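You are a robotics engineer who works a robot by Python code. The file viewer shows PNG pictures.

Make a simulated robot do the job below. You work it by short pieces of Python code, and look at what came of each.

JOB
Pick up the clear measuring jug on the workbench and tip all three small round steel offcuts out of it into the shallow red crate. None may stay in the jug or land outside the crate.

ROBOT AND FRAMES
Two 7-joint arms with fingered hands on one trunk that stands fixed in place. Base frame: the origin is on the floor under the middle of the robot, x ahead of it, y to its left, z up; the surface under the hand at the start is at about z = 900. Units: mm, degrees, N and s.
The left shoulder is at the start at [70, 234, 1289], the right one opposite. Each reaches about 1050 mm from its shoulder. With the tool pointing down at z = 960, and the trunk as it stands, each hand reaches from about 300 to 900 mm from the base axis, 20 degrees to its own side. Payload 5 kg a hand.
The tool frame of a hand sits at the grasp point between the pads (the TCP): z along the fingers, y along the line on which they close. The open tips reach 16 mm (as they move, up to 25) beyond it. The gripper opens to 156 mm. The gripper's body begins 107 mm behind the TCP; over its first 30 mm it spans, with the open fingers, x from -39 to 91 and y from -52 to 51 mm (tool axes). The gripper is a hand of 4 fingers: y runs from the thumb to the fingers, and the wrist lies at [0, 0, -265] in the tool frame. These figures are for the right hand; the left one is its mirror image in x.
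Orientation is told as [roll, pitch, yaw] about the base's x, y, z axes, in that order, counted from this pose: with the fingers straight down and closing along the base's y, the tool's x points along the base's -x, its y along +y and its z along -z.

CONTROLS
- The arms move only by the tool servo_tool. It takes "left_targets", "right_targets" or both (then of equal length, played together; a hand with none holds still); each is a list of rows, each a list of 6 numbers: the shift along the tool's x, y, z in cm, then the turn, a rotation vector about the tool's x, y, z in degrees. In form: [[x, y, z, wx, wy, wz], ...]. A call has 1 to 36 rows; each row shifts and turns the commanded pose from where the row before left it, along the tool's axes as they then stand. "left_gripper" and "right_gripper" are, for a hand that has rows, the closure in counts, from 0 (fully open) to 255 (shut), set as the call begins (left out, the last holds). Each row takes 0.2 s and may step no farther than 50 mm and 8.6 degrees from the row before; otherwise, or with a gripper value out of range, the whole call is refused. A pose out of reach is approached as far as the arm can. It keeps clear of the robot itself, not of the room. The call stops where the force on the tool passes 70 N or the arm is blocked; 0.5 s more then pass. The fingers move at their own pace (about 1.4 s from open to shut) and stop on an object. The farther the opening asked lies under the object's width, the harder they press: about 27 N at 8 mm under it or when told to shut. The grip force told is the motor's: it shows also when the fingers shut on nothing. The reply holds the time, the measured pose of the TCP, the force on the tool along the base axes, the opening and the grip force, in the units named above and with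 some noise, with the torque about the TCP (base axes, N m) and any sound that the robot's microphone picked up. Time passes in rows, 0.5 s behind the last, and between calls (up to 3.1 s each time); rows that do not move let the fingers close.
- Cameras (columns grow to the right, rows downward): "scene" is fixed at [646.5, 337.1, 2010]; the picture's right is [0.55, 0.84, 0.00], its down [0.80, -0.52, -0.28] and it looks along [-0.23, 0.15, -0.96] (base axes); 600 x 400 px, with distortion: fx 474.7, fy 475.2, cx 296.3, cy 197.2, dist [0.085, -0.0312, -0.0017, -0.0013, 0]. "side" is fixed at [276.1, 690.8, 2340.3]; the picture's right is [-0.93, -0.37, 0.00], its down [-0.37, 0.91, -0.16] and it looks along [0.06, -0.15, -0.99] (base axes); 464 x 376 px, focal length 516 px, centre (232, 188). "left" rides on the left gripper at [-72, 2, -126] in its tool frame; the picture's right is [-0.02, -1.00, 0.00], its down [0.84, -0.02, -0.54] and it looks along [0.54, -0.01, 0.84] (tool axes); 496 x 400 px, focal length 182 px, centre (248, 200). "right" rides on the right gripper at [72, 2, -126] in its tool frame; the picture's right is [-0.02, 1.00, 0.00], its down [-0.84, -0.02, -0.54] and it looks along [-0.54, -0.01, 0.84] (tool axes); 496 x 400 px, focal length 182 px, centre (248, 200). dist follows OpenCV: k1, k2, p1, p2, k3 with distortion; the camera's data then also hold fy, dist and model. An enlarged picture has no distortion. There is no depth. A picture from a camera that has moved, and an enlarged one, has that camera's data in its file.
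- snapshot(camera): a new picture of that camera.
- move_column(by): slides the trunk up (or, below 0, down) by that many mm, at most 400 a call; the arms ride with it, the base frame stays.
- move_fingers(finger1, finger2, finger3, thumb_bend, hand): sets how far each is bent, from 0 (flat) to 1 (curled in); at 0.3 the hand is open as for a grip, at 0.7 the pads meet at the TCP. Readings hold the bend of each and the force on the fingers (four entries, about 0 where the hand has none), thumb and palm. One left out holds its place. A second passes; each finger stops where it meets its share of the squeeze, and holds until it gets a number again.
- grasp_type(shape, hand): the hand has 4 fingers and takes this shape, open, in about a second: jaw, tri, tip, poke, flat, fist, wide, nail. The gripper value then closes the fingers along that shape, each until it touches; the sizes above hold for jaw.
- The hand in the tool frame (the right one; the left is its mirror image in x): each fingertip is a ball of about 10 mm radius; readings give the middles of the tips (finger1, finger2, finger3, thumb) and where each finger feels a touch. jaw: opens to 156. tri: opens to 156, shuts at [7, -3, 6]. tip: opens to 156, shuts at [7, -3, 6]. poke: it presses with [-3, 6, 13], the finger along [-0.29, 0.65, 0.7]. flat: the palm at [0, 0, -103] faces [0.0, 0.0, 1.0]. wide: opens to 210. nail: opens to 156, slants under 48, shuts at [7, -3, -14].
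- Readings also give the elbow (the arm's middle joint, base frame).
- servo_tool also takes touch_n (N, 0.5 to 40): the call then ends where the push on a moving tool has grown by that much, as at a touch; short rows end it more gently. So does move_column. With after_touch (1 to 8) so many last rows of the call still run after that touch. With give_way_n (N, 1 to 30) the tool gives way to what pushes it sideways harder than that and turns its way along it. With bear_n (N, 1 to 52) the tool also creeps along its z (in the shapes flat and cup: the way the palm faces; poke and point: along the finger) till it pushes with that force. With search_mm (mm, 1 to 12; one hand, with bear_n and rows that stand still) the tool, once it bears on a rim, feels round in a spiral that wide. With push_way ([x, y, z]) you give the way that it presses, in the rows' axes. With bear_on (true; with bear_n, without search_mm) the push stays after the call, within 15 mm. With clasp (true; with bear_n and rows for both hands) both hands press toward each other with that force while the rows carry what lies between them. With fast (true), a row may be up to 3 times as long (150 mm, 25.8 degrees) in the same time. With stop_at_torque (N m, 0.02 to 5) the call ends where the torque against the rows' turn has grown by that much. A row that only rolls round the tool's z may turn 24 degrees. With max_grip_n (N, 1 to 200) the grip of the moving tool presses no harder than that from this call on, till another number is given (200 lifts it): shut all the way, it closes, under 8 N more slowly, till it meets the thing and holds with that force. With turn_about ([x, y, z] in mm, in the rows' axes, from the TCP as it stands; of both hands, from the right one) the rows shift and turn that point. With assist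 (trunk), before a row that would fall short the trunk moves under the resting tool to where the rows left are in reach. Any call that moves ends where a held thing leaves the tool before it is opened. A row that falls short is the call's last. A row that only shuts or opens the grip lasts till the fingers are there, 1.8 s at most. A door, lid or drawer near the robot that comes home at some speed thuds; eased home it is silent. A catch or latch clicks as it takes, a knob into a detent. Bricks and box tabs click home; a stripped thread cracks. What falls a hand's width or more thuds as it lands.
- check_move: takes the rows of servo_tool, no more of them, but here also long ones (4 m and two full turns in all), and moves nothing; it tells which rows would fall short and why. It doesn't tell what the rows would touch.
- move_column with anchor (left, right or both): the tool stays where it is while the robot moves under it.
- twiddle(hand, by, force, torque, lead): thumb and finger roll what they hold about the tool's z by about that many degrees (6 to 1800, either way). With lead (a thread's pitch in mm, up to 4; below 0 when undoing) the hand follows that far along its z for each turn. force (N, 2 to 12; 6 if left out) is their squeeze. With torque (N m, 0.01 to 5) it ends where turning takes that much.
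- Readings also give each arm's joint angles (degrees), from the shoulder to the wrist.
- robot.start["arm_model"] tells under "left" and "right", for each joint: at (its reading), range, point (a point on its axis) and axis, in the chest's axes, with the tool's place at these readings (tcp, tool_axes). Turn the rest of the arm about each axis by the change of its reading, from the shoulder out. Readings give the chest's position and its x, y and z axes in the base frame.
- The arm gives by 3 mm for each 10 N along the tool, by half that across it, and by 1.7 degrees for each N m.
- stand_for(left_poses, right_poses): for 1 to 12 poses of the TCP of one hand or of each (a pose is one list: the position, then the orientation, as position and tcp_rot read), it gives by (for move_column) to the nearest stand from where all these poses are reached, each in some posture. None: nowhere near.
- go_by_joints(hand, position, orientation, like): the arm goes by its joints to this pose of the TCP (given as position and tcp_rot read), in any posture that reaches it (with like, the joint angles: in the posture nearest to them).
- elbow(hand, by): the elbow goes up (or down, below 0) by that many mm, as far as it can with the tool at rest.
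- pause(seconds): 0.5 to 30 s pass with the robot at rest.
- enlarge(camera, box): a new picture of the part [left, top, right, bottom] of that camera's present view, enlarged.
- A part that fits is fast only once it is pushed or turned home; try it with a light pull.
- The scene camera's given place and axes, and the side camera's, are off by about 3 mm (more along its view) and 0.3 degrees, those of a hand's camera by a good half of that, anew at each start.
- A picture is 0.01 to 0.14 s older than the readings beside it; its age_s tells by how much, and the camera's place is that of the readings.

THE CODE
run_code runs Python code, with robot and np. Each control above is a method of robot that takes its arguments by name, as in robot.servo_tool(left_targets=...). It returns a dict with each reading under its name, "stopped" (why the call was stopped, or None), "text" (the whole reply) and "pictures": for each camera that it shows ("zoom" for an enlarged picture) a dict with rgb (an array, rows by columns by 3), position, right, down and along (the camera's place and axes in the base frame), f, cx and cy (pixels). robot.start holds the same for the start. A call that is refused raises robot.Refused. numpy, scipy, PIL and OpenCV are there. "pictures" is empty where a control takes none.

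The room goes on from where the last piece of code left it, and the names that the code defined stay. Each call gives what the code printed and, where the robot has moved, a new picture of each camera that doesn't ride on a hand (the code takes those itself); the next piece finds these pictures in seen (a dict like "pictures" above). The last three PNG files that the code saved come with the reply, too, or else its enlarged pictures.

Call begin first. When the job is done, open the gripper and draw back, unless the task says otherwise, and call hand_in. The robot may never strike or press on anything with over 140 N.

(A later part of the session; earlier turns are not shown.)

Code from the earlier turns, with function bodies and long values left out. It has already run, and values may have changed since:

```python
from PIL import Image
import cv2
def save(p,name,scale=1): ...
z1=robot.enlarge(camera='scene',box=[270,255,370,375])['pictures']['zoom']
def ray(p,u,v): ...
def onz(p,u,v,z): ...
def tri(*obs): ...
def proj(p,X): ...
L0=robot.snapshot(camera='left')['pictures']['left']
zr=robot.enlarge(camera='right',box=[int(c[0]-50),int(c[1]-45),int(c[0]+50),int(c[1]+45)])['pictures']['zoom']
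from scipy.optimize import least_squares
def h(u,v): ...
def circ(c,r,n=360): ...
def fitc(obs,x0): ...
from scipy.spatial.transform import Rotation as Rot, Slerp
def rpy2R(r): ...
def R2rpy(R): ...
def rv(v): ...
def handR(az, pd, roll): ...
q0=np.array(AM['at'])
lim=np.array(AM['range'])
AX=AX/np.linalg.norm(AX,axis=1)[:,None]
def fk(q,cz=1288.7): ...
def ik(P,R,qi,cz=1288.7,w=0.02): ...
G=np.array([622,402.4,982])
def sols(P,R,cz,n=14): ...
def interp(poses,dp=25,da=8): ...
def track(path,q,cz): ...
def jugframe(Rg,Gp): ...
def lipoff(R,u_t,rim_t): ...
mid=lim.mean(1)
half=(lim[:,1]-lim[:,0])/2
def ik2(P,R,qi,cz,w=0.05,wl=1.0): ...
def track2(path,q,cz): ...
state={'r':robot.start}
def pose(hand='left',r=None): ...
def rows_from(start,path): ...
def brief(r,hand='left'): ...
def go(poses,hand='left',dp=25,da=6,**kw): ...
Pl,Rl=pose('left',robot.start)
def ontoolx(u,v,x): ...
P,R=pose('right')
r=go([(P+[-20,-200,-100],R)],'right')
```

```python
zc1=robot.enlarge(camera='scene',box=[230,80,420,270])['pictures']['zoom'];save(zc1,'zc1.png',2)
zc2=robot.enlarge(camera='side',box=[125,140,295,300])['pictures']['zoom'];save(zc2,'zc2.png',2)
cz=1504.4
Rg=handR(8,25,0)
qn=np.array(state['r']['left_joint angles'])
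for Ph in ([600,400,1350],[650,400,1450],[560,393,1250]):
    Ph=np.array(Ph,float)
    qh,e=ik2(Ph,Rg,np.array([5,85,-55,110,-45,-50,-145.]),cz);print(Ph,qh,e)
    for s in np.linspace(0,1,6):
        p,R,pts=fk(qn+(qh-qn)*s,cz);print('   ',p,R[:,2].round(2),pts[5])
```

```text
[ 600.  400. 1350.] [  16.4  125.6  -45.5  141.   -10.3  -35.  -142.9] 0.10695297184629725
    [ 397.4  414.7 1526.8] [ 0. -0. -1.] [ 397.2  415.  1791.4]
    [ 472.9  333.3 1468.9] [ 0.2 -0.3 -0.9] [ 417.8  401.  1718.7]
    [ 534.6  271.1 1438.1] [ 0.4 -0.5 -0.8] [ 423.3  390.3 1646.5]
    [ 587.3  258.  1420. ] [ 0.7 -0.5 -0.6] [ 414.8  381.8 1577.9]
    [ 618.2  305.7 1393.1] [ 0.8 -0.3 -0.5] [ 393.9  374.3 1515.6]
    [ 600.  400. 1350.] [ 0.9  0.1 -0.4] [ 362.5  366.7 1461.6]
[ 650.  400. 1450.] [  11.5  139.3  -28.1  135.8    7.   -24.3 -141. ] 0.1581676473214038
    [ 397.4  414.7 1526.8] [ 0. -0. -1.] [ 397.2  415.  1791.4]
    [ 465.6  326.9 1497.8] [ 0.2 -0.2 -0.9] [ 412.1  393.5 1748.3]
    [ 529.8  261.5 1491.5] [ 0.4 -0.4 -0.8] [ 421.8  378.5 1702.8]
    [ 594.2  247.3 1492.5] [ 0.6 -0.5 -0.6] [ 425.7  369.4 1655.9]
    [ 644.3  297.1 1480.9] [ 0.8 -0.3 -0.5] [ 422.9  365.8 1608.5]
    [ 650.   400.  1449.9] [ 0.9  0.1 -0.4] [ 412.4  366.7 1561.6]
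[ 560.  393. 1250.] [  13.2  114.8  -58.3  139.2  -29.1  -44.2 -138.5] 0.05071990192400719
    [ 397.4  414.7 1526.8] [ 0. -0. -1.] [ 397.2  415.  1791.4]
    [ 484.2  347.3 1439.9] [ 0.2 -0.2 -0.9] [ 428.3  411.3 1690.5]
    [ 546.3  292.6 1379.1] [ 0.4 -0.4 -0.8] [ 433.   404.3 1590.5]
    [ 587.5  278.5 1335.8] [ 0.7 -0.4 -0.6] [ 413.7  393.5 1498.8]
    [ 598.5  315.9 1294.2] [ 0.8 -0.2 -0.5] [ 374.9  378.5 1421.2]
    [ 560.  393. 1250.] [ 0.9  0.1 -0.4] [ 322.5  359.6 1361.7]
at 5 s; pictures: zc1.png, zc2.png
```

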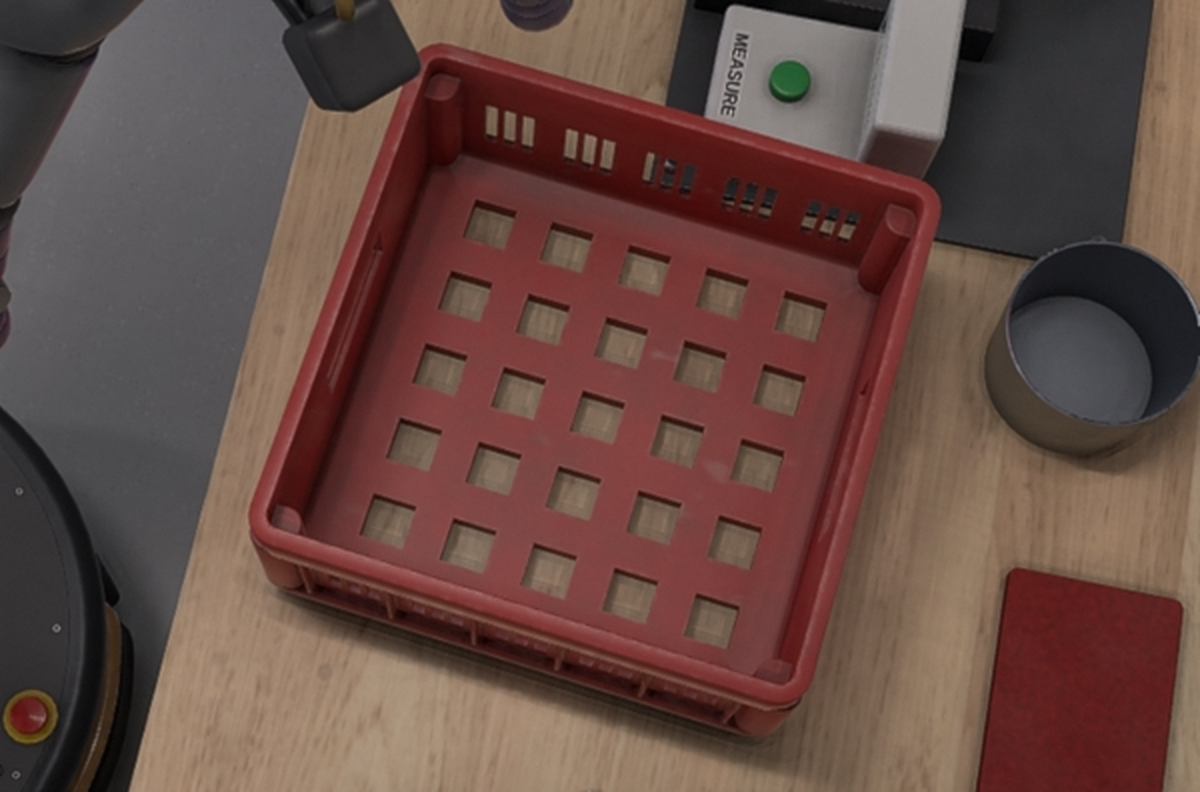

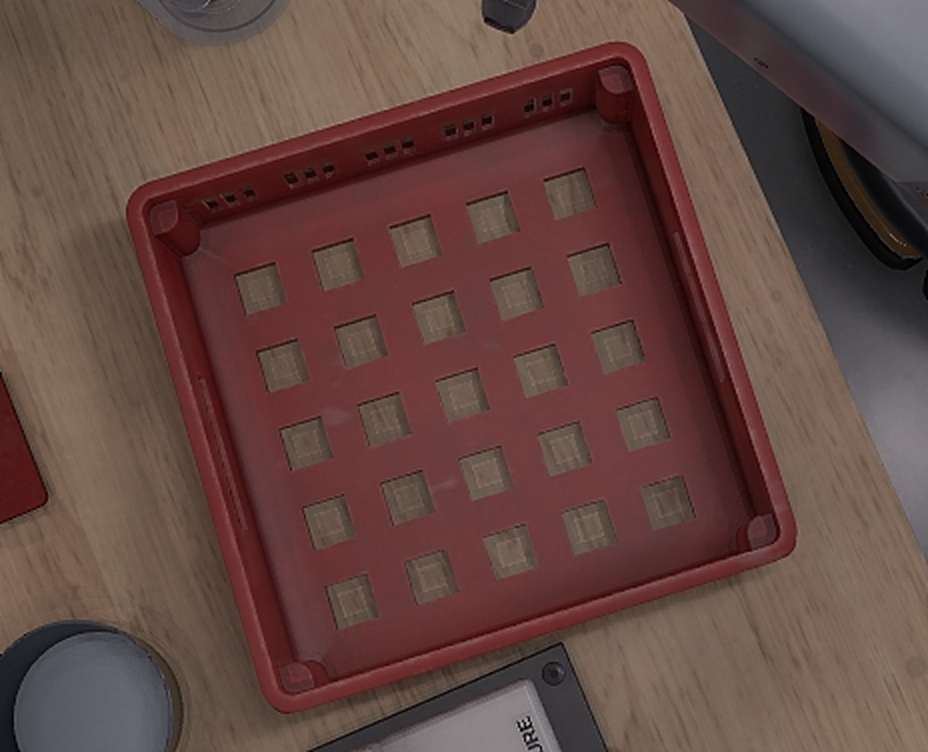

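```python
for nm,a,b in (('A',(795,692),(136,197)),('B',(931,194),(283,702)),('C',(430,51),(788,548)),('D',(256,531),(630,50))):
    print(nm,tri((zc1,*h(*a)),(zc2,*h(*b))),onz(zc1,*h(*a),1020),onz(zc2,*h(*b),1020))
print('mid hole',tri((zc1,*h(598,417)),(zc2,*h(463,394))))
Ph=np.array([600,398,1230.])
qh,e=ik2(Ph,Rg,np.array([8,100,-55,125,-35,-45,-142.]),cz);print(qh,e)
r=robot.go_by_joints(hand='left',position=[float(v) for v in Ph],orientation=[float(v) for v in R2rpy(Rg)],like=[float(v) for v in qh]);brief(r)
L1=robot.snapshot(camera='left')['pictures']['left'];save(L1,'l.png',2)
```

```text
A (array([ 581.8,  564.8, 1034.6]), [0.3, 0.3]) [ 581.1  568.5 1020. ] [ 585.   563.2 1020. ]
B (array([ 401.5,  784.2, 1030.5]), [0.4, 0.4]) [ 399.2  789.3 1020. ] [ 402.2  784.7 1020. ]
C (array([ 181.6,  607.3, 1025.6]), [0.8, 0.8]) [ 178.4  608.3 1020. ] [ 181.7  607.5 1020. ]
D (array([ 362.6,  384.5, 1024.3]), [0.1, 0.1]) [ 361.2  384.6 1020. ] [ 362.9  383.6 1020. ]
mid hole (array([383. , 589.3, 924.2]), [0.2, 0.2])
[   8.8  106.   -51.6  132.5  -25.1  -43.4 -145.2] 0.02945149932962228
t 10.6 stopped None
   position [600.0, 397.9, 1229.5];   tcp_rot [-0.4, -64.8, 8.5];   contact_force [0.2, 0.8, -0.5];   moment [0.0, -0.02, -0.01];   finger_gap 155.9;   grip_force 0.0;   joint angles [6.8, 106.5, -50.0, 132.3, -25.5, -43.4, -144.0];   elbow [81.4, 579.0, 1584.0];  chest [-1.0, 1.1, 1506.1]
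at 11 s; pictures: scene, side, l.png
```

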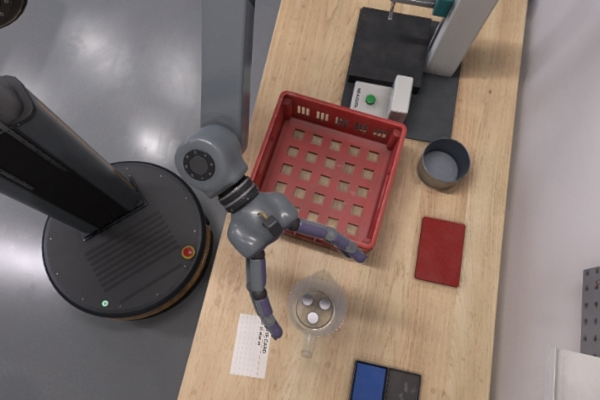

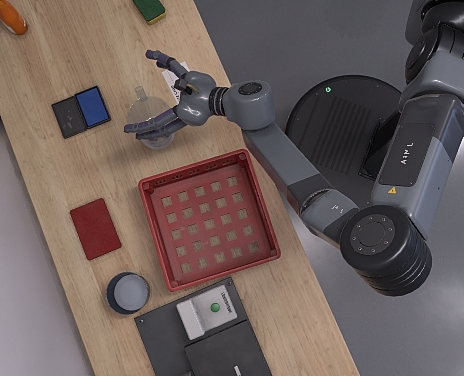

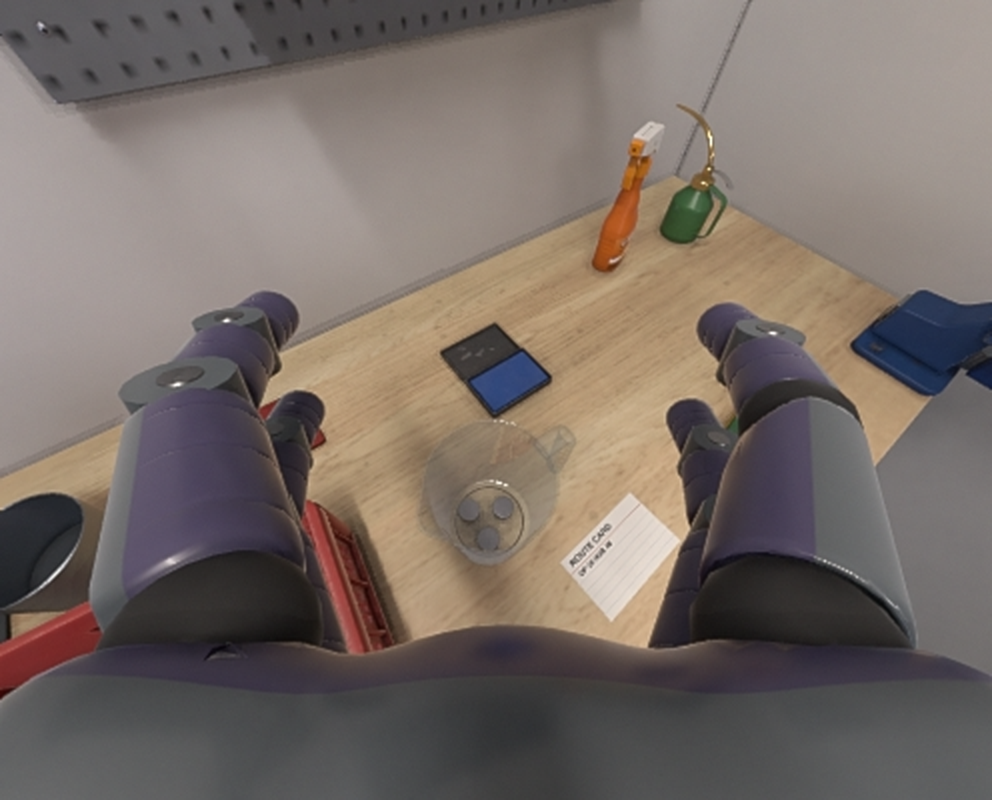

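```python
r=go([(np.array([540,365,1100.]),handR(22,22,0))])
L2=robot.snapshot(camera='left')['pictures']['left'];save(L2,'l.png',2)
c=proj(L2,[622,402,990])[0];print(c)
zl2=robot.enlarge(camera='left',box=[int(c[0]-75),int(c[1]-60),int(c[0]+75),int(c[1]+60)])['pictures']['zoom'];save(zl2,'zl2.png',2)
```

```text
t 12.3 stopped None
   position [541.1, 366.7, 1099.6];   tcp_rot [0.2, -68.5, 21.7];   contact_force [0.3, -0.5, -0.2];   moment [-0.03, 0.03, -0.01];   finger_gap 155.9;   grip_force 0.0;   joint angles [-2.3, 77.2, -56.1, 124.2, -39.0, -70.1, -150.0];   elbow [84.7, 569.4, 1406.2];  chest [-1.0, 0.8, 1506.2]
  > left joints allow a turn about the tool's z of: [20.0, -360.0]
[245.5 188.8]
at 12 s; pictures: scene, side, l.png, zl2.png
```

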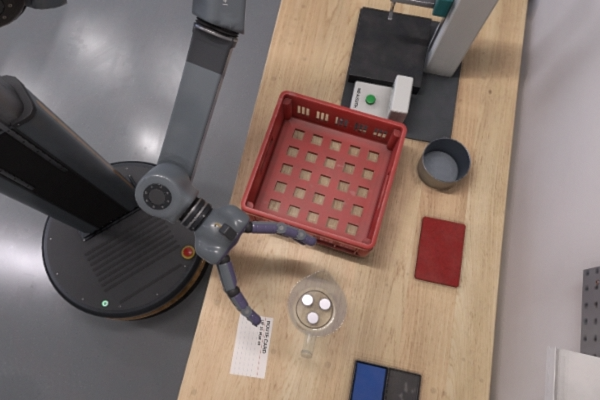

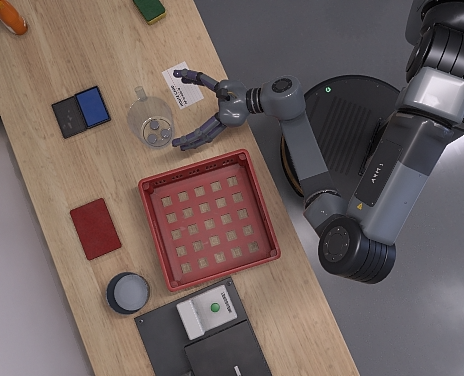

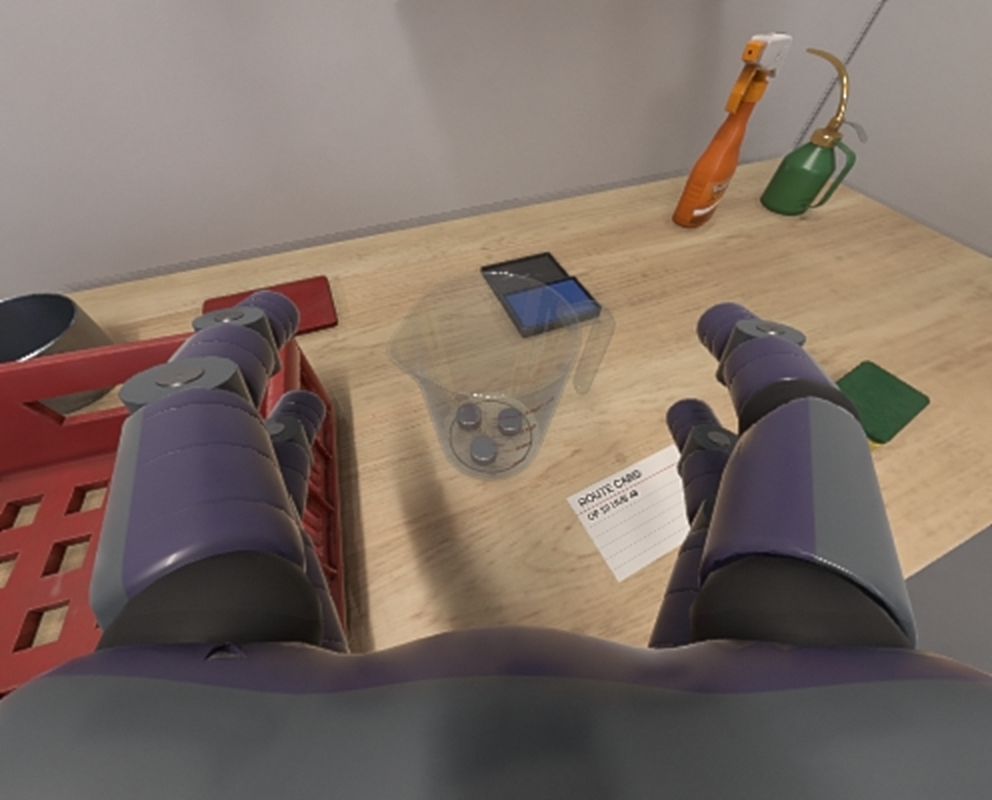

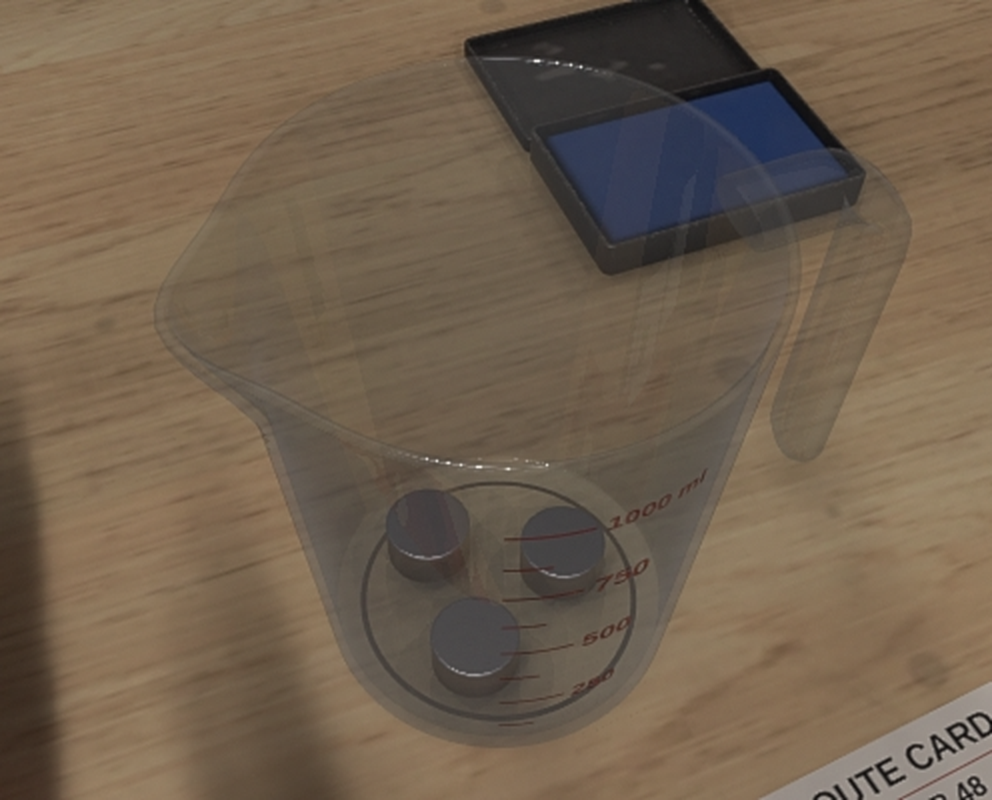

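```python
from scipy.spatial import cKDTree
hd=np.array([np.cos(np.radians(-46)),np.sin(np.radians(-46)),0]);hn=np.array([-hd[1],hd[0],0])
def inplane(p,u,v,off=0):
    o,d=ray(p,u,v);c=np.array([622,402.4,0])+off*hn;X=o+d*((c-o)@hn)/(d@hn);return np.array([(X-c)@hd,X[2]])
print('handle',[inplane(zl2,*h(*q)) for q in [(803,455),(875,200),(845,350)]], tri((zl2,*h(803,452)),(zr,*h(155,598))))
print('spout',[inplane(zl2,*h(*q)) for q in [(155,318),(200,375),(255,415),(275,460)]])
print('discs',tri((zl2,*h(428,523)),(z1,316,162.5),(zr,*h(478,387))),tri((zl2,*h(475,636)),(z1,257.5,149),(zr,*h(414,286))))
print(fitc([(zl2,[h(*q) for q in [(500,57),(800,270),(500,470),(690,105),(700,425),(330,95)]]),(z1,[(192,165),(390,178),(300,271),(215,236),(360,243),(215,105)])],[622,403,1045,59]))
print(fitc([(zl2,[h(*q) for q in [(362,595),(635,600),(497,483),(500,719)]]),(z1,[(220,180),(342,180),(281,119),(281,242)])],[622,403,905,40]))
# models
def jugpts():
    P=[]
    for z in np.arange(901,1049,4):
        R=49+10*(z-903)/144
        for a in np.arange(0,360,4):
            da=abs((a-136+180)%360-180);e=max(0,(z-1010)/38)*14*max(0,1-(da/35)**1.5)
            P.append([622+(R+e)*np.cos(np.radians(a)),402.4+(R+e)*np.sin(np.radians(a)),z])
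    H=[]
    c=np.array([622,402.4,0])
    for w in np.linspace(-11,11,6):
        for rr in np.arange(58,101,3):
            for z in (1022,1036): H.append(c+hd*rr+hn*w+[0,0,z])
        for z in np.arange(930,1030,4):
            for rr in (86,101): H.append(c+hd*rr+hn*w+[0,0,z])
    return np.array(P),np.array(H)
JP,HP=jugpts()
CC=np.array([382,586.,0]);ca=np.array([np.cos(np.radians(39.3)),np.sin(np.radians(39.3)),0]);cb=np.array([-ca[1],ca[0],0])
CP=[]
for s in np.arange(-151,152,4):
    for z in np.r_[np.arange(900,1020,6),1022]:
        for w in (-151,-136,136,151):
            CP.append(CC+ca*s+cb*w+[0,0,z]);CP.append(CC+cb*s+ca*w+[0,0,z])
CP=np.array(CP);Tc=cKDTree(CP);Tj=cKDTree(JP);Th=cKDTree(HP)
def handsph(gap=156):
    k=(156-gap)/2
    line=np.array([[36,-103,13],[50,-80,14],[69-0.35*k,-52,14],[80-0.7*k,-20,13],[88-k,6+k*0.3,10]])
    F=[]
    for sx in (-22,22):
        for sy in (-1,1):
            for a,b in zip(line[:-1],line[1:]):
                for s in np.linspace(0,1,5):
                    m=a+(b-a)*s;F.append([sx,sy*m[0],m[1],m[2]])
    B=[[0,y,-140,40] for y in (-13,0,13)]+[[x,y,-118,15] for x in (-24,0,24) for y in (-37,0,37)]
    B+=[[-75,y,z,17] for y in (-5,5) for z in (-122,-135)]
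    B+=[[0,0,z,36] for z in (-170,-190,-210)]+[[0,0,z,52] for z in (-240,-265,-275)]
    return np.array(F),np.array(B,float)
def clr(S,P,R,T): return (T.query(S[:,:3]@R.T+P)[0]-S[:,3]).min()
Fo,B=handsph(156);Fc,_=handsph(112)
for az in (10,16,22):
  for pd in (18,24,30):
    for gz in (962,975):
        R=handR(az,pd,0);P=np.array([622,402.4,gz])-4*np.array([np.cos(np.radians(az)),np.sin(np.radians(az)),0])
        up=Fc[(Fc[:,2]<-30)]
        print(az,pd,gz,'crate',clr(np.r_[Fo,B],P,R,Tc).round(),'open-jug',clr(Fo,P,R,Tj).round(),'handle',clr(Fo,P,R,Th).round(),clr(Fc,P,R,Th).round(),'prox-jug',clr(up,P,R,Tj).round(),'palm',clr(B,P,R,Tj).round(),'table',((np.r_[Fo,B][:,:3]@R.T+P)[:,2]-np.r_[Fo,B][:,3]).min().round()-900)
```

```text
handle [array([ 99.8, 923.1]), array([  93.6, 1025.4]), array([101.2, 970.2])] (array([681.5, 331.6, 937.1]), [0.7, 0.7])
spout [array([ -69.7, 1046.2]), array([ -64.7, 1027.7]), array([ -56., 1011.]), array([-54.1, 993.9])]
discs (array([624.5, 426.5, 920.7]), [1.5, 1.9, 0.5]) (array([595.9, 398.7, 920.9]), [1.1, 1.9, 0.8])
(array([ 621.5,  402. , 1045.2,   58.7]), np.float64(1.1372063316192609))
(array([620.4, 402.1, 903.9,  40.7]), np.float64(1.6085578894534507))
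10 18 962 crate -24.0 open-jug 12.0 handle 22.0 17.0 prox-jug 2.0 palm 29.0 table 29.0
10 18 975 crate -13.0 open-jug 9.0 handle 22.0 17.0 prox-jug 1.0 palm 36.0 table 42.0
10 24 962 crate -1.0 open-jug 10.0 handle 20.0 15.0 prox-jug -0.0 palm 27.0 table 29.0
10 24 975 crate 9.0 open-jug 5.0 handle 20.0 15.0 prox-jug -2.0 palm 28.0 table 42.0
10 30 962 crate 20.0 open-jug 4.0 handle 19.0 14.0 prox-jug -2.0 palm 21.0 table 30.0
10 30 975 crate 31.0 open-jug -1.0 handle 19.0 14.0 prox-jug -4.0 palm 22.0 table 43.0
16 18 962 crate -3.0 open-jug 12.0 handle 13.0 12.0 prox-jug 2.0 palm 29.0 table 29.0
16 18 975 crate 4.0 open-jug 10.0 handle 13.0 12.0 prox-jug 1.0 palm 36.0 table 42.0
16 24 962 crate 14.0 open-jug 10.0 handle 11.0 11.0 prox-jug 0.0 palm 27.0 table 29.0
16 24 975 crate 23.0 open-jug 5.0 handle 11.0 11.0 prox-jug -2.0 palm 28.0 table 42.0
16 30 962 crate 32.0 open-jug 5.0 handle 10.0 10.0 prox-jug -2.0 palm 20.0 table 30.0
16 30 975 crate 42.0 open-jug -0.0 handle 10.0 10.0 prox-jug -4.0 palm 22.0 table 43.0
22 18 962 crate 22.0 open-jug 12.0 handle 4.0 9.0 prox-jug 2.0 palm 29.0 table 29.0
22 18 975 crate 27.0 open-jug 10.0 handle 4.0 9.0 prox-jug 1.0 palm 36.0 table 42.0
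22 24 962 crate 33.0 open-jug 10.0 handle 2.0 9.0 prox-jug -0.0 palm 27.0 table 29.0
22 24 975 crate 40.0 open-jug 6.0 handle 2.0 9.0 prox-jug -2.0 palm 28.0 table 42.0
22 30 962 crate 44.0 open-jug 5.0 handle 1.0 8.0 prox-jug -2.0 palm 21.0 table 30.0
22 30 975 crate 44.0 open-jug 1.0 handle 1.0 8.0 prox-jug -4.0 palm 22.0 table 43.0
at 12 s; pictures: none, as the robot has not moved
```

```python
AZ,PD=17.5,24
Rg=handR(AZ,PD,0);fw=np.array([np.cos(np.radians(AZ)),np.sin(np.radians(AZ)),0])
G=np.array([621.6,402.2,964.])-4*fw
pre=G-75*fw+[0,0,55]
path=interp([pose(),(pre,Rg),(G,Rg)],12,6)
for P,R in path: print(P,'crate',clr(np.r_[Fo,B],P,R,Tc).round(),'jug',clr(np.r_[Fo,B],P,R,Tj).round(),'handle',clr(Fo,P,R,Th).round())
c=robot.check_move(left_targets=rows_from(pose(),path));print(c['text'])
r=go([(pre,Rg)],dp=15)
L3=robot.snapshot(camera='left')['pictures']['left']
def overlay(p,name,sets,scale=2):
    im=np.array(Image.fromarray(p['rgb']).resize((p['rgb'].shape[1]*scale,p['rgb'].shape[0]*scale),Image.LANCZOS))
    for X,col in sets:
        for u,v in proj(p,X): cv2.circle(im,(int(round((u+.5)*scale-.5)),int(round((v+.5)*scale-.5))),1,col,-1)
    Image.fromarray(im).save(name)
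overlay(L3,'l.png',[(circ([621.6,402.2,1046],59,40),(0,255,0)),(circ([621.6,402.2,903],49,40),(0,255,0))])
```

```text
[ 541.8  368.4 1088.1] crate 45.0 jug 50.0 handle 101.0
[ 542.6  370.1 1076.6] crate 36.0 jug 47.0 handle 98.0
[ 543.3  371.7 1065.1] crate 29.0 jug 45.0 handle 92.0
[ 544.   373.4 1053.5] crate 23.0 jug 39.0 handle 86.0
[ 544.8  375.1 1042. ] crate 19.0 jug 33.0 handle 82.0
[ 545.5  376.8 1030.5] crate 17.0 jug 29.0 handle 78.0
[ 546.3  378.4 1019. ] crate 15.0 jug 29.0 handle 77.0
[ 555.2  381.3 1012.1] crate 18.0 jug 26.0 handle 68.0
[ 564.1  384.1 1005.2] crate 22.0 jug 24.0 handle 60.0
[573.1 386.9 998.4] crate 25.0 jug 21.0 handle 52.0
[582.  389.7 991.5] crate 29.0 jug 19.0 handle 44.0
[591.  392.5 984.6] crate 27.0 jug 17.0 handle 37.0
[599.9 395.4 977.8] crate 23.0 jug 15.0 handle 28.0
[608.8 398.2 970.9] crate 21.0 jug 13.0 handle 19.0
[617.8 401.  964. ] crate 20.0 jug 10.0 handle 10.0
every row is in reach
left fingertips at the last pose, as now bent (base frame): [[604.0, 488.0, 981.0], [586.0, 483.0, 941.0], [639.0, 315.0, 941.0], [657.0, 320.0, 981.0]]
t 14.0 stopped None
   position [544.8, 378.3, 1018.7];   tcp_rot [0.4, -65.5, 17.1];   contact_force [-1.3, -0.2, -0.8];   moment [0.0, 0.0, -0.01];   finger_gap 155.9;   grip_force 0.0;   joint angles [-2.4, 72.9, -58.3, 112.4, -44.7, -59.4, -145.2];   elbow [79.2, 562.4, 1373.1];  chest [-1.1, 1.1, 1506.1]
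  > left joints allow a turn about the tool's z of: [30.0, -360.0]
at 14 s; pictures: scene, side, l.png
```

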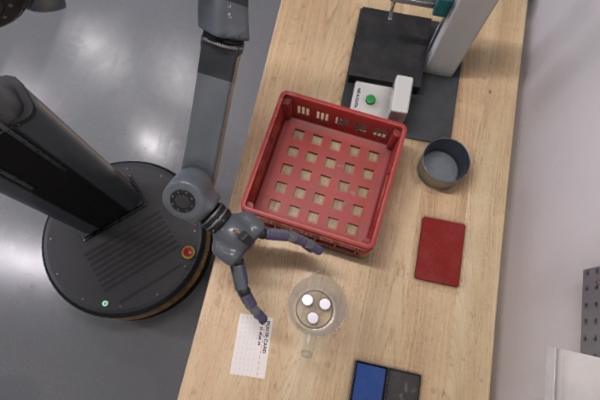

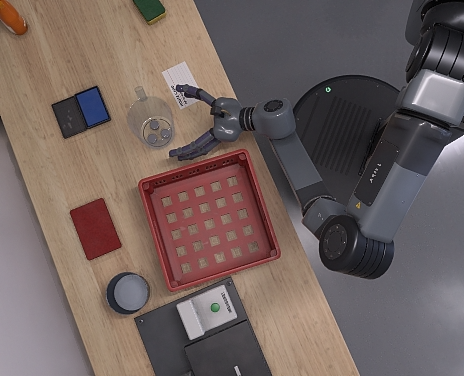

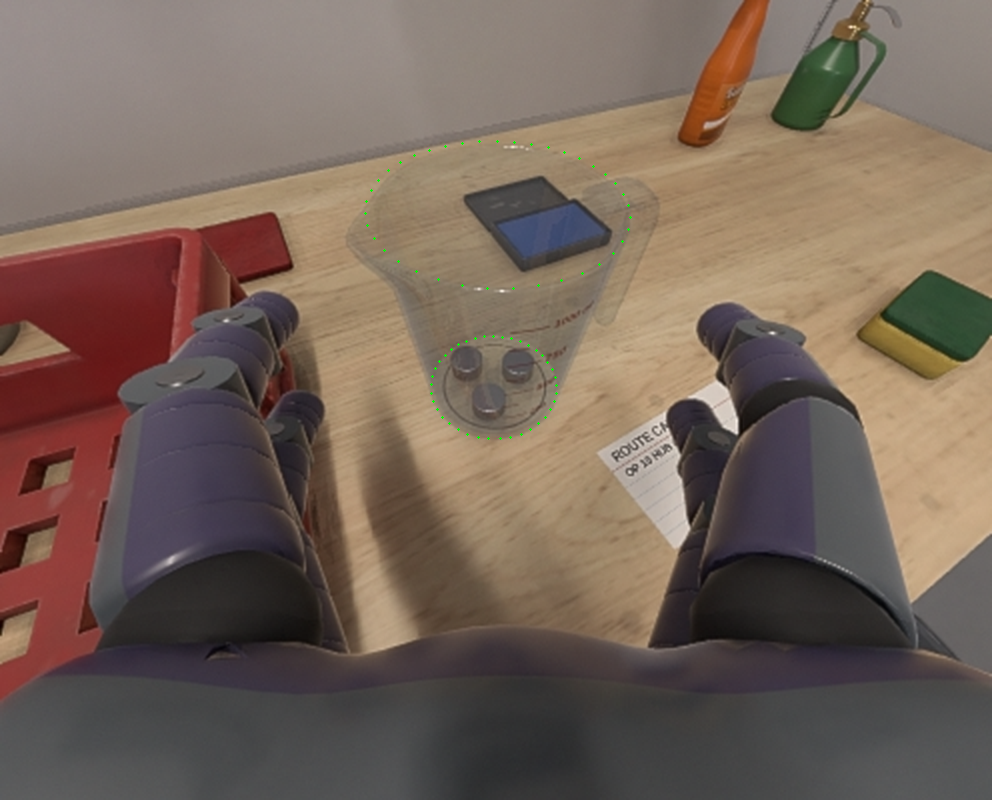

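```python
r=go([(G,Rg)],dp=8,touch_n=4)
L4=robot.snapshot(camera='left')['pictures']['left']
overlay(L4,'l.png',[(circ([621.6,402.2,1046],59,40),(0,255,0)),(circ([621.6,402.2,903],49,40),(0,255,0))])
z=robot.enlarge(camera='scene',box=[200,200,380,380])['pictures']['zoom'];save(z,'z.png',2)
print(r['left_finger forces'])
```

```text
t 18.1 stopped None
   position [618.8, 400.6, 964.5];   tcp_rot [-0.3, -65.9, 17.7];   contact_force [0.1, 0.3, 0.0];   moment [-0.04, -0.03, -0.01];   finger_gap 155.9;   grip_force 0.1;   joint angles [4.8, 61.6, -57.8, 94.5, -46.6, -49.2, -145.4];   elbow [100.9, 529.1, 1316.8];  chest [1.9, 0.8, 1505.8]
  > left joints allow a turn about the tool's z of: [30.0, -340.0]
  > the left forearm leant on something, up to 5 N
[0.0, 0.1, 0.1, 0.0, 0.1, 0.0]
at 18 s; pictures: scene, side, l.png, z.png
```

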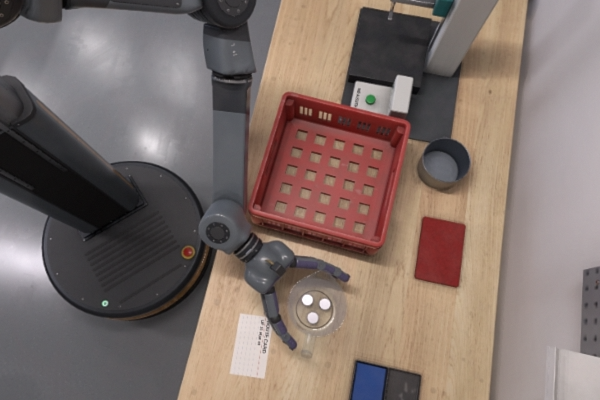

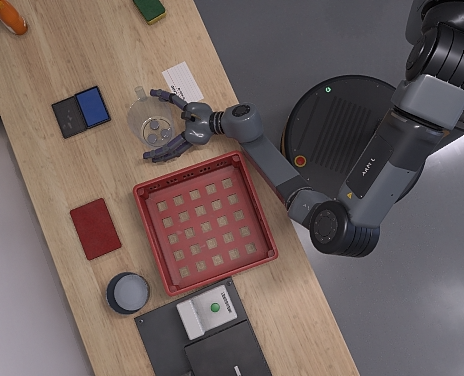

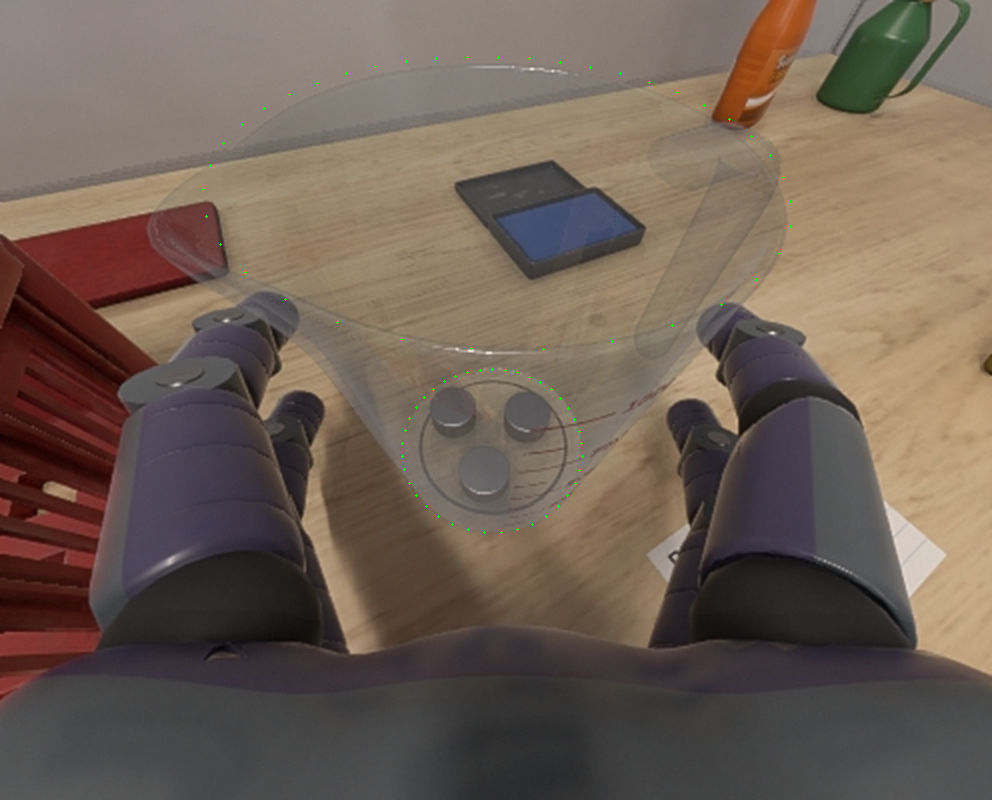

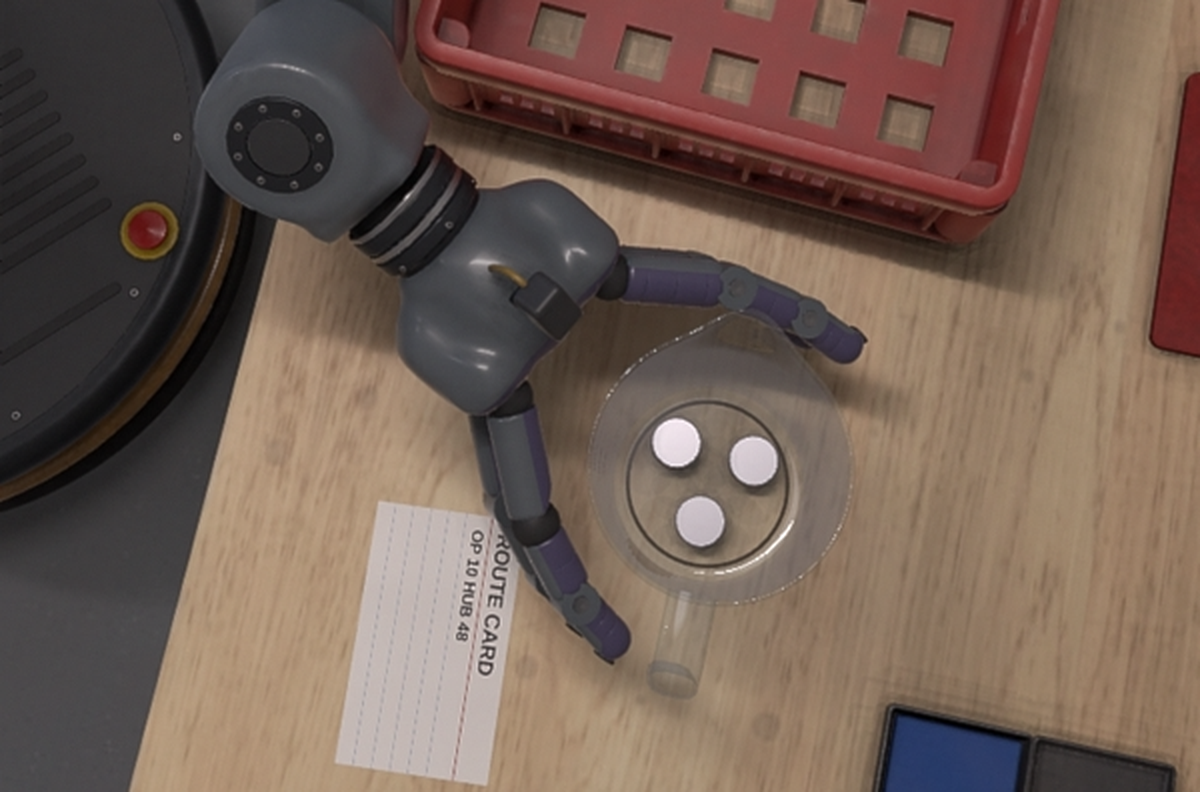

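```python
zc1b=robot.enlarge(camera='scene',box=[230,80,420,270])['pictures']['zoom'];save(zc1b,'zc1.png',2)
zc2b=robot.enlarge(camera='side',box=[125,140,295,300])['pictures']['zoom'];save(zc2b,'zc2.png',2)
def forearm(q,cz):
    p,R,pts=fk(q,cz)
    Rj=np.eye(3)
    for i in range(4): Rj=Rj@rv(AX[i]*(q[i]-q0[i]))
    ax=-(Rj@AX[4]);L=(pts[5]-pts[4])@ax
    return np.array([pts[4]+ax*s for s in np.linspace(-130,L,22)]),pts[5]
fa,w=forearm(np.array(r['left_joint angles']),r['chest position'][2]);print(fa[-1],w,'dist axis to old crate',Tc.query(fa)[0].min())
r=robot.servo_tool(left_targets=[[0]*6]*10,left_gripper=255,max_grip_n=22);brief(r)
print(r['text'])
L5=robot.snapshot(camera='left')['pictures']['left']
overlay(L5,'l.png',[(circ([621.6,402.2,1046],59,40),(0,255,0)),(circ([621.6,402.2,903],49,40),(0,255,0))])
```

```text
[ 355.2  359.  1021.3] [ 388.5  329.1 1072.3] dist axis to old crate 15.585668141120378
t 22.5 stopped None
   position [619.0, 400.9, 964.4];   tcp_rot [-0.5, -65.9, 17.8];   contact_force [0.2, -0.7, 0.4];   moment [0.0, 0.0, -0.01];   finger_gap 100.8;   grip_force 21.9;   joint angles [4.8, 61.6, -57.8, 94.5, -46.6, -49.2, -145.3];   elbow [104.6, 528.5, 1313.5];  chest [2.1, 1.3, 1505.8]
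  > left joints allow a turn about the tool's z of: [30.0, -340.0]
time_s: 22.5
left_position: [619.0, 400.9, 964.4]
left_tcp_rot: [-0.5, -65.9, 17.8]
left_contact_force: [0.2, -0.7, 0.4]
left_mean force: [-0.02, 0.15, 0.06]
left_moment: [0.0, 0.0, -0.01]
left_finger_gap: 100.8
left_grip_force: 21.9
left_shape: jaw
left_bend: [0.44, 0.44, 0.45, 0.44]
left_finger forces: [19.7, 19.4, 18.8, 0.0, 20.1, 0.1]
left_fingertips: [[-21.5, 60.8, 5.6], [21.8, 59.9, 6.3], [22.5, -58.5, 5.9], [-22.3, -61.7, 5.7]]
left_touch: [[-22.5, 54.6, 4.8], [21.9, 54.1, 5.4], [21.5, -52.2, 7.0], [-22.1, -56.5, -1.5]]
left_joint angles: [4.8, 61.6, -57.8, 94.5, -46.6, -49.2, -145.3]
left_elbow: [104.6, 528.5, 1313.5]
right_position: [601.0, -84.0, 1465.6]
right_tcp_rot: [0.0, 0.0, -0.1]
right_contact_force: [0.2, 0.1, 0.0]
right_mean force: [-0.02, -0.01, -0.02]
right_moment: [0.01, 0.0, -0.02]
right_finger_gap: 155.7
right_grip_force: 0.1
right_shape: jaw
right_bend: [0.3, 0.3, 0.3, 0.3]
right_finger forces: [0.0, 0.0, 0.0, 0.0, 0.1, 0.1]
right_fingertips: [[22.3, 87.2, 6.3], [-22.2, 86.6, 6.4], [-22.6, -87.1, 6.3], [22.0, -87.0, 6.1]]
right_joint angles: [115.1, 36.9, -89.5, 100.1, 112.8, -101.5, -24.3]
right_elbow: [339.2, -416.4, 1632.8]
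left joints allow a turn about the tool's z of: [30.0, -340.0]
trunk travel left (down, up): [-890.0, 50.0]
chest position: [2.1, 1.3, 1505.8]
chest axes: [[1.0, 0.0, -0.0001], [0.0, 1.0, -0.0001], [0.0001, 0.0001, 1.0]]
at 23 s; pictures: scene, side, zc1.png, zc2.png, l.png
```

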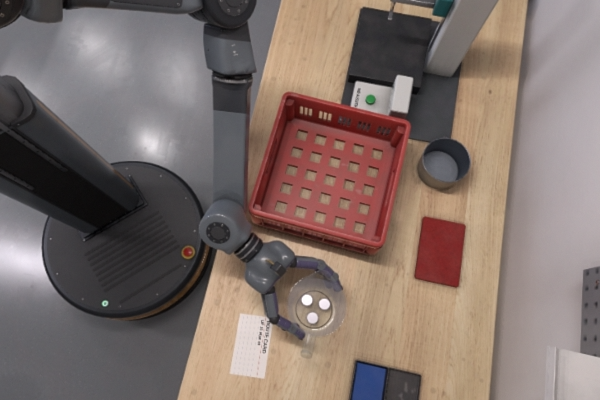

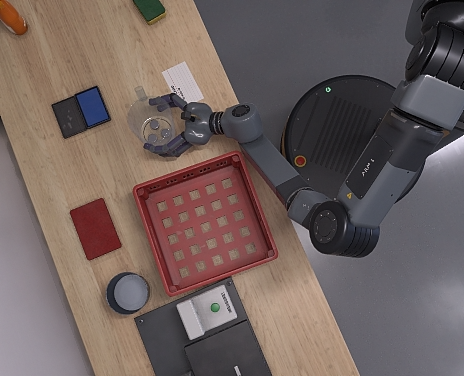

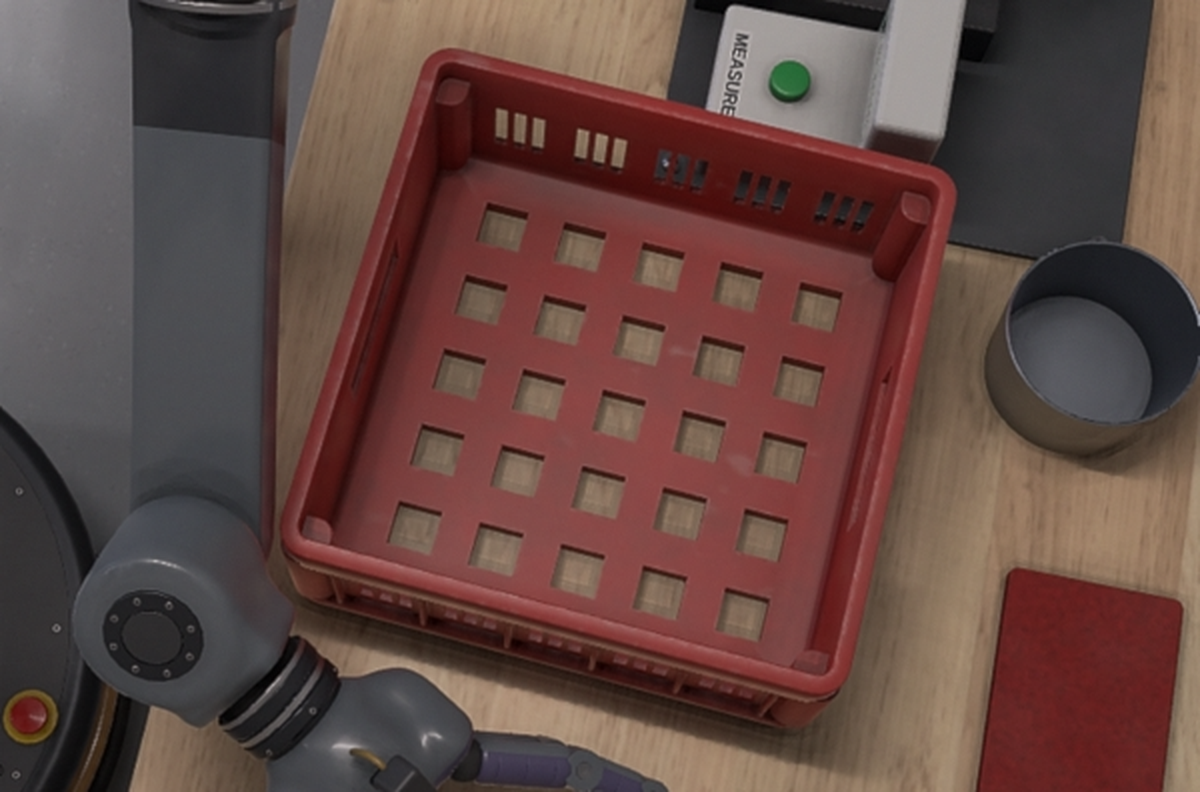

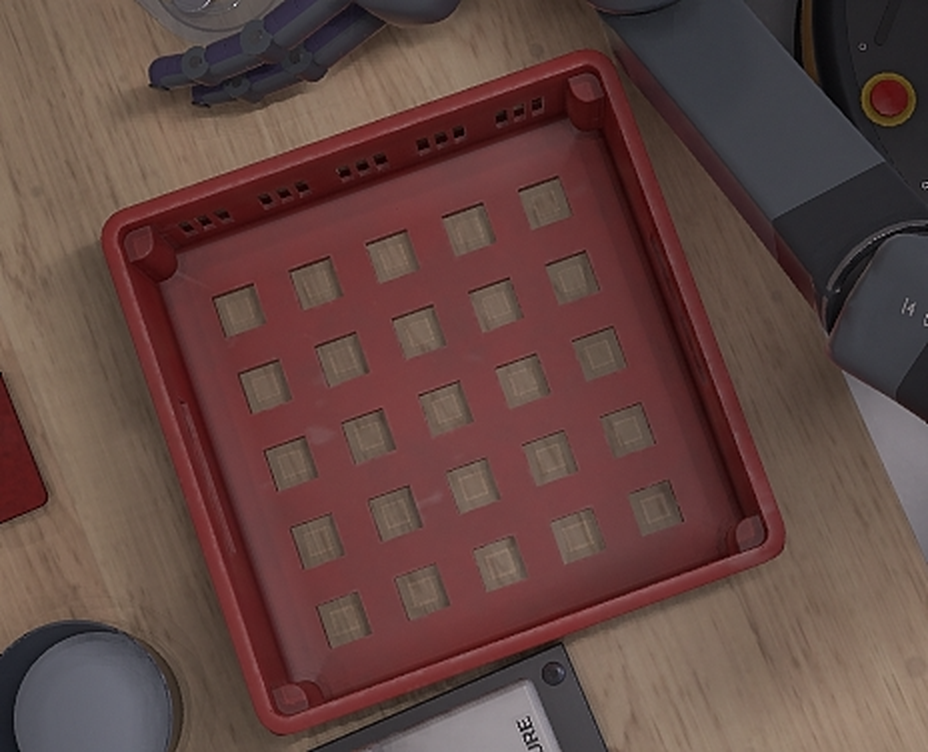

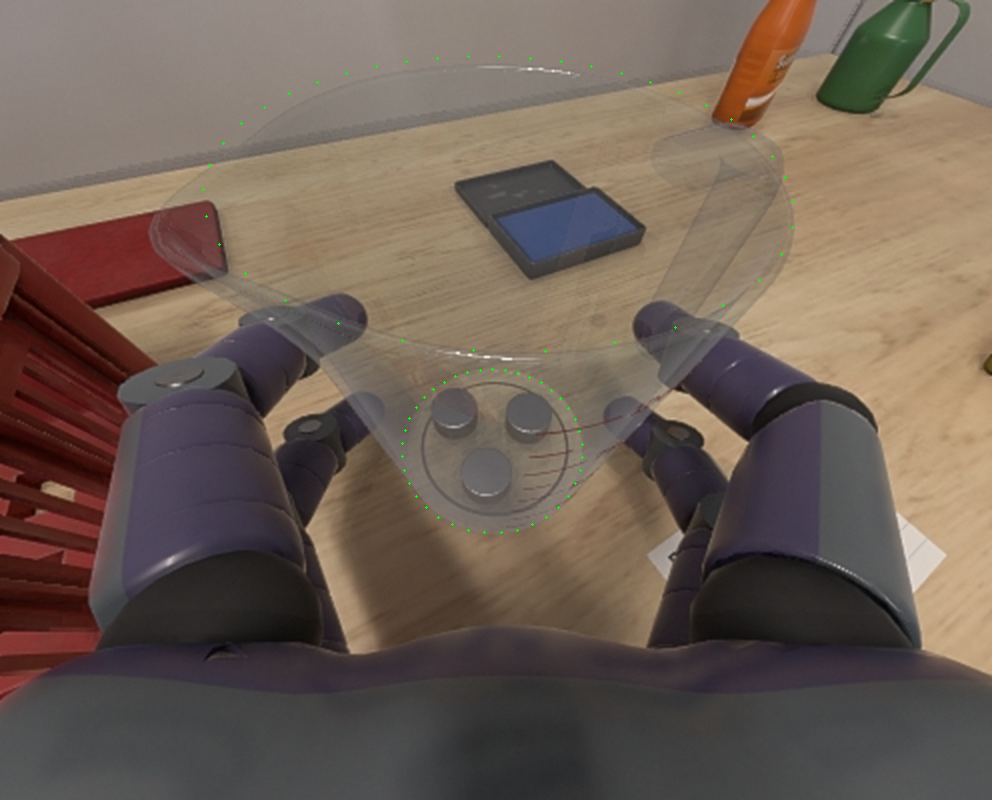

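```python
old=np.array([onz(zc1,*h(*a),1020) for a in [(795,692),(931,194),(430,51),(256,531)]]+[onz(zc2,*h(*a),1020) for a in [(136,197),(283,702),(788,548),(630,50)]])
new=np.array([onz(zc1b,*h(*a),1020) for a in [(828,684),(947,177),(437,55),(288,542)]]+[onz(zc2b,*h(*a),1020) for a in [(110,224),(271,724),(777,551),(602,57)]])
print(new-old, (new-old).mean(0))
def setcrate(c,ang):
    global CC,ca,cb,CP,Tc
    CC=np.array([c[0],c[1],0.]);ca=np.array([np.cos(np.radians(ang)),np.sin(np.radians(ang)),0]);cb=np.array([-ca[1],ca[0],0])
    CP=[]
    for s in np.arange(-151,152,4):
        for z in np.r_[np.arange(900,1020,6),1022]:
            for w in (-151,-136,136,151):
                CP.append(CC+ca*s+cb*w+[0,0,z]);CP.append(CC+cb*s+ca*w+[0,0,z])
    CP=np.array(CP);Tc=cKDTree(CP)
n=(new[:4]+new[4:])/2;o=(old[:4]+old[4:])/2
def angof(n): v=(n[0]-n[3])+(n[1]-n[2]);return np.degrees(np.arctan2(v[1],v[0]))
print(n.mean(0),angof(n),o.mean(0),angof(o))
setcrate(n.mean(0),angof(n))
print('axis dist at touch',Tc.query(fa)[0].min())
Pg,Rgm=pose()
JT=(np.r_[JP,HP]-Pg)@Rgm   # jug in tool frame
u_t=Rgm.T@np.array([0,0,1.]);rim_t=Rgm.T@(np.array([621.6,402.2,1046])-Pg)
r=go([(Pg+[-3,-6,15],Rgm),(Pg+[-6,-14,60],Rgm)],dp=8)
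r=robot.pause(seconds=1);brief(r);print(r['left_mean force'],r['left_finger forces'],r['left_touch'])
L6=robot.snapshot(camera='left')['pictures']['left']
def jugcircles():
    P,R=pose();return [((circ(c,rr,40)-Pg)@Rgm@R.T+P,(0,255,0)) for c,rr in (([621.6,402.2,1046],59),([621.6,402.2,903],49))]
overlay(L6,'l.png',jugcircles())
```

```text
[[ 5.8 16.3  0. ]
 [-3.3 13.3 -0. ]
 [ 4.2  1.9  0. ]
 [14.  10.8  0. ]
 [ 7.2 19.2  0. ]
 [ 1.4 13.   0. ]
 [ 4.9  3.7  0. ]
 [13.   9.6  0. ]] [ 5.9 11.   0. ]
[ 387.4  597.2 1020. ] 41.43717174676657 [ 381.5  586.2 1020. ] 39.25309690261906
axis dist at touch 31.370300598568335
t 24.9 stopped None
   position [613.1, 386.3, 1025.2];   tcp_rot [-0.4, -65.8, 17.8];   contact_force [-0.4, 0.1, -3.8];   moment [0.02, 0.04, 0.01];   finger_gap 100.3;   grip_force 21.9;   joint angles [4.0, 67.8, -56.4, 106.1, -39.9, -53.6, -151.0];   elbow [97.6, 550.7, 1351.3];  chest [-0.1, 0.4, 1505.5]
  > left joints allow a turn about the tool's z of: [20.0, -310.0]
t 25.9 stopped None
   position [613.0, 386.3, 1025.2];   tcp_rot [-0.4, -65.8, 17.8];   contact_force [-0.1, -0.3, -3.0];   moment [0.0, -0.04, -0.02];   finger_gap 100.3;   grip_force 22.3;   joint angles [4.0, 67.8, -56.4, 106.1, -39.9, -53.6, -151.0];   elbow [97.6, 550.7, 1351.3];  chest [-0.2, 0.3, 1505.5]
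[-0.09, 0.21, -3.13] [19.4, 19.5, 18.9, 0.0, 20.0, 0.0] [[-21.6, 53.3, 5.9], [22.4, 55.0, 5.8], [20.6, -51.6, 7.1], [-22.6, -54.5, -1.0]]
at 26 s; pictures: scene, side, l.png
```

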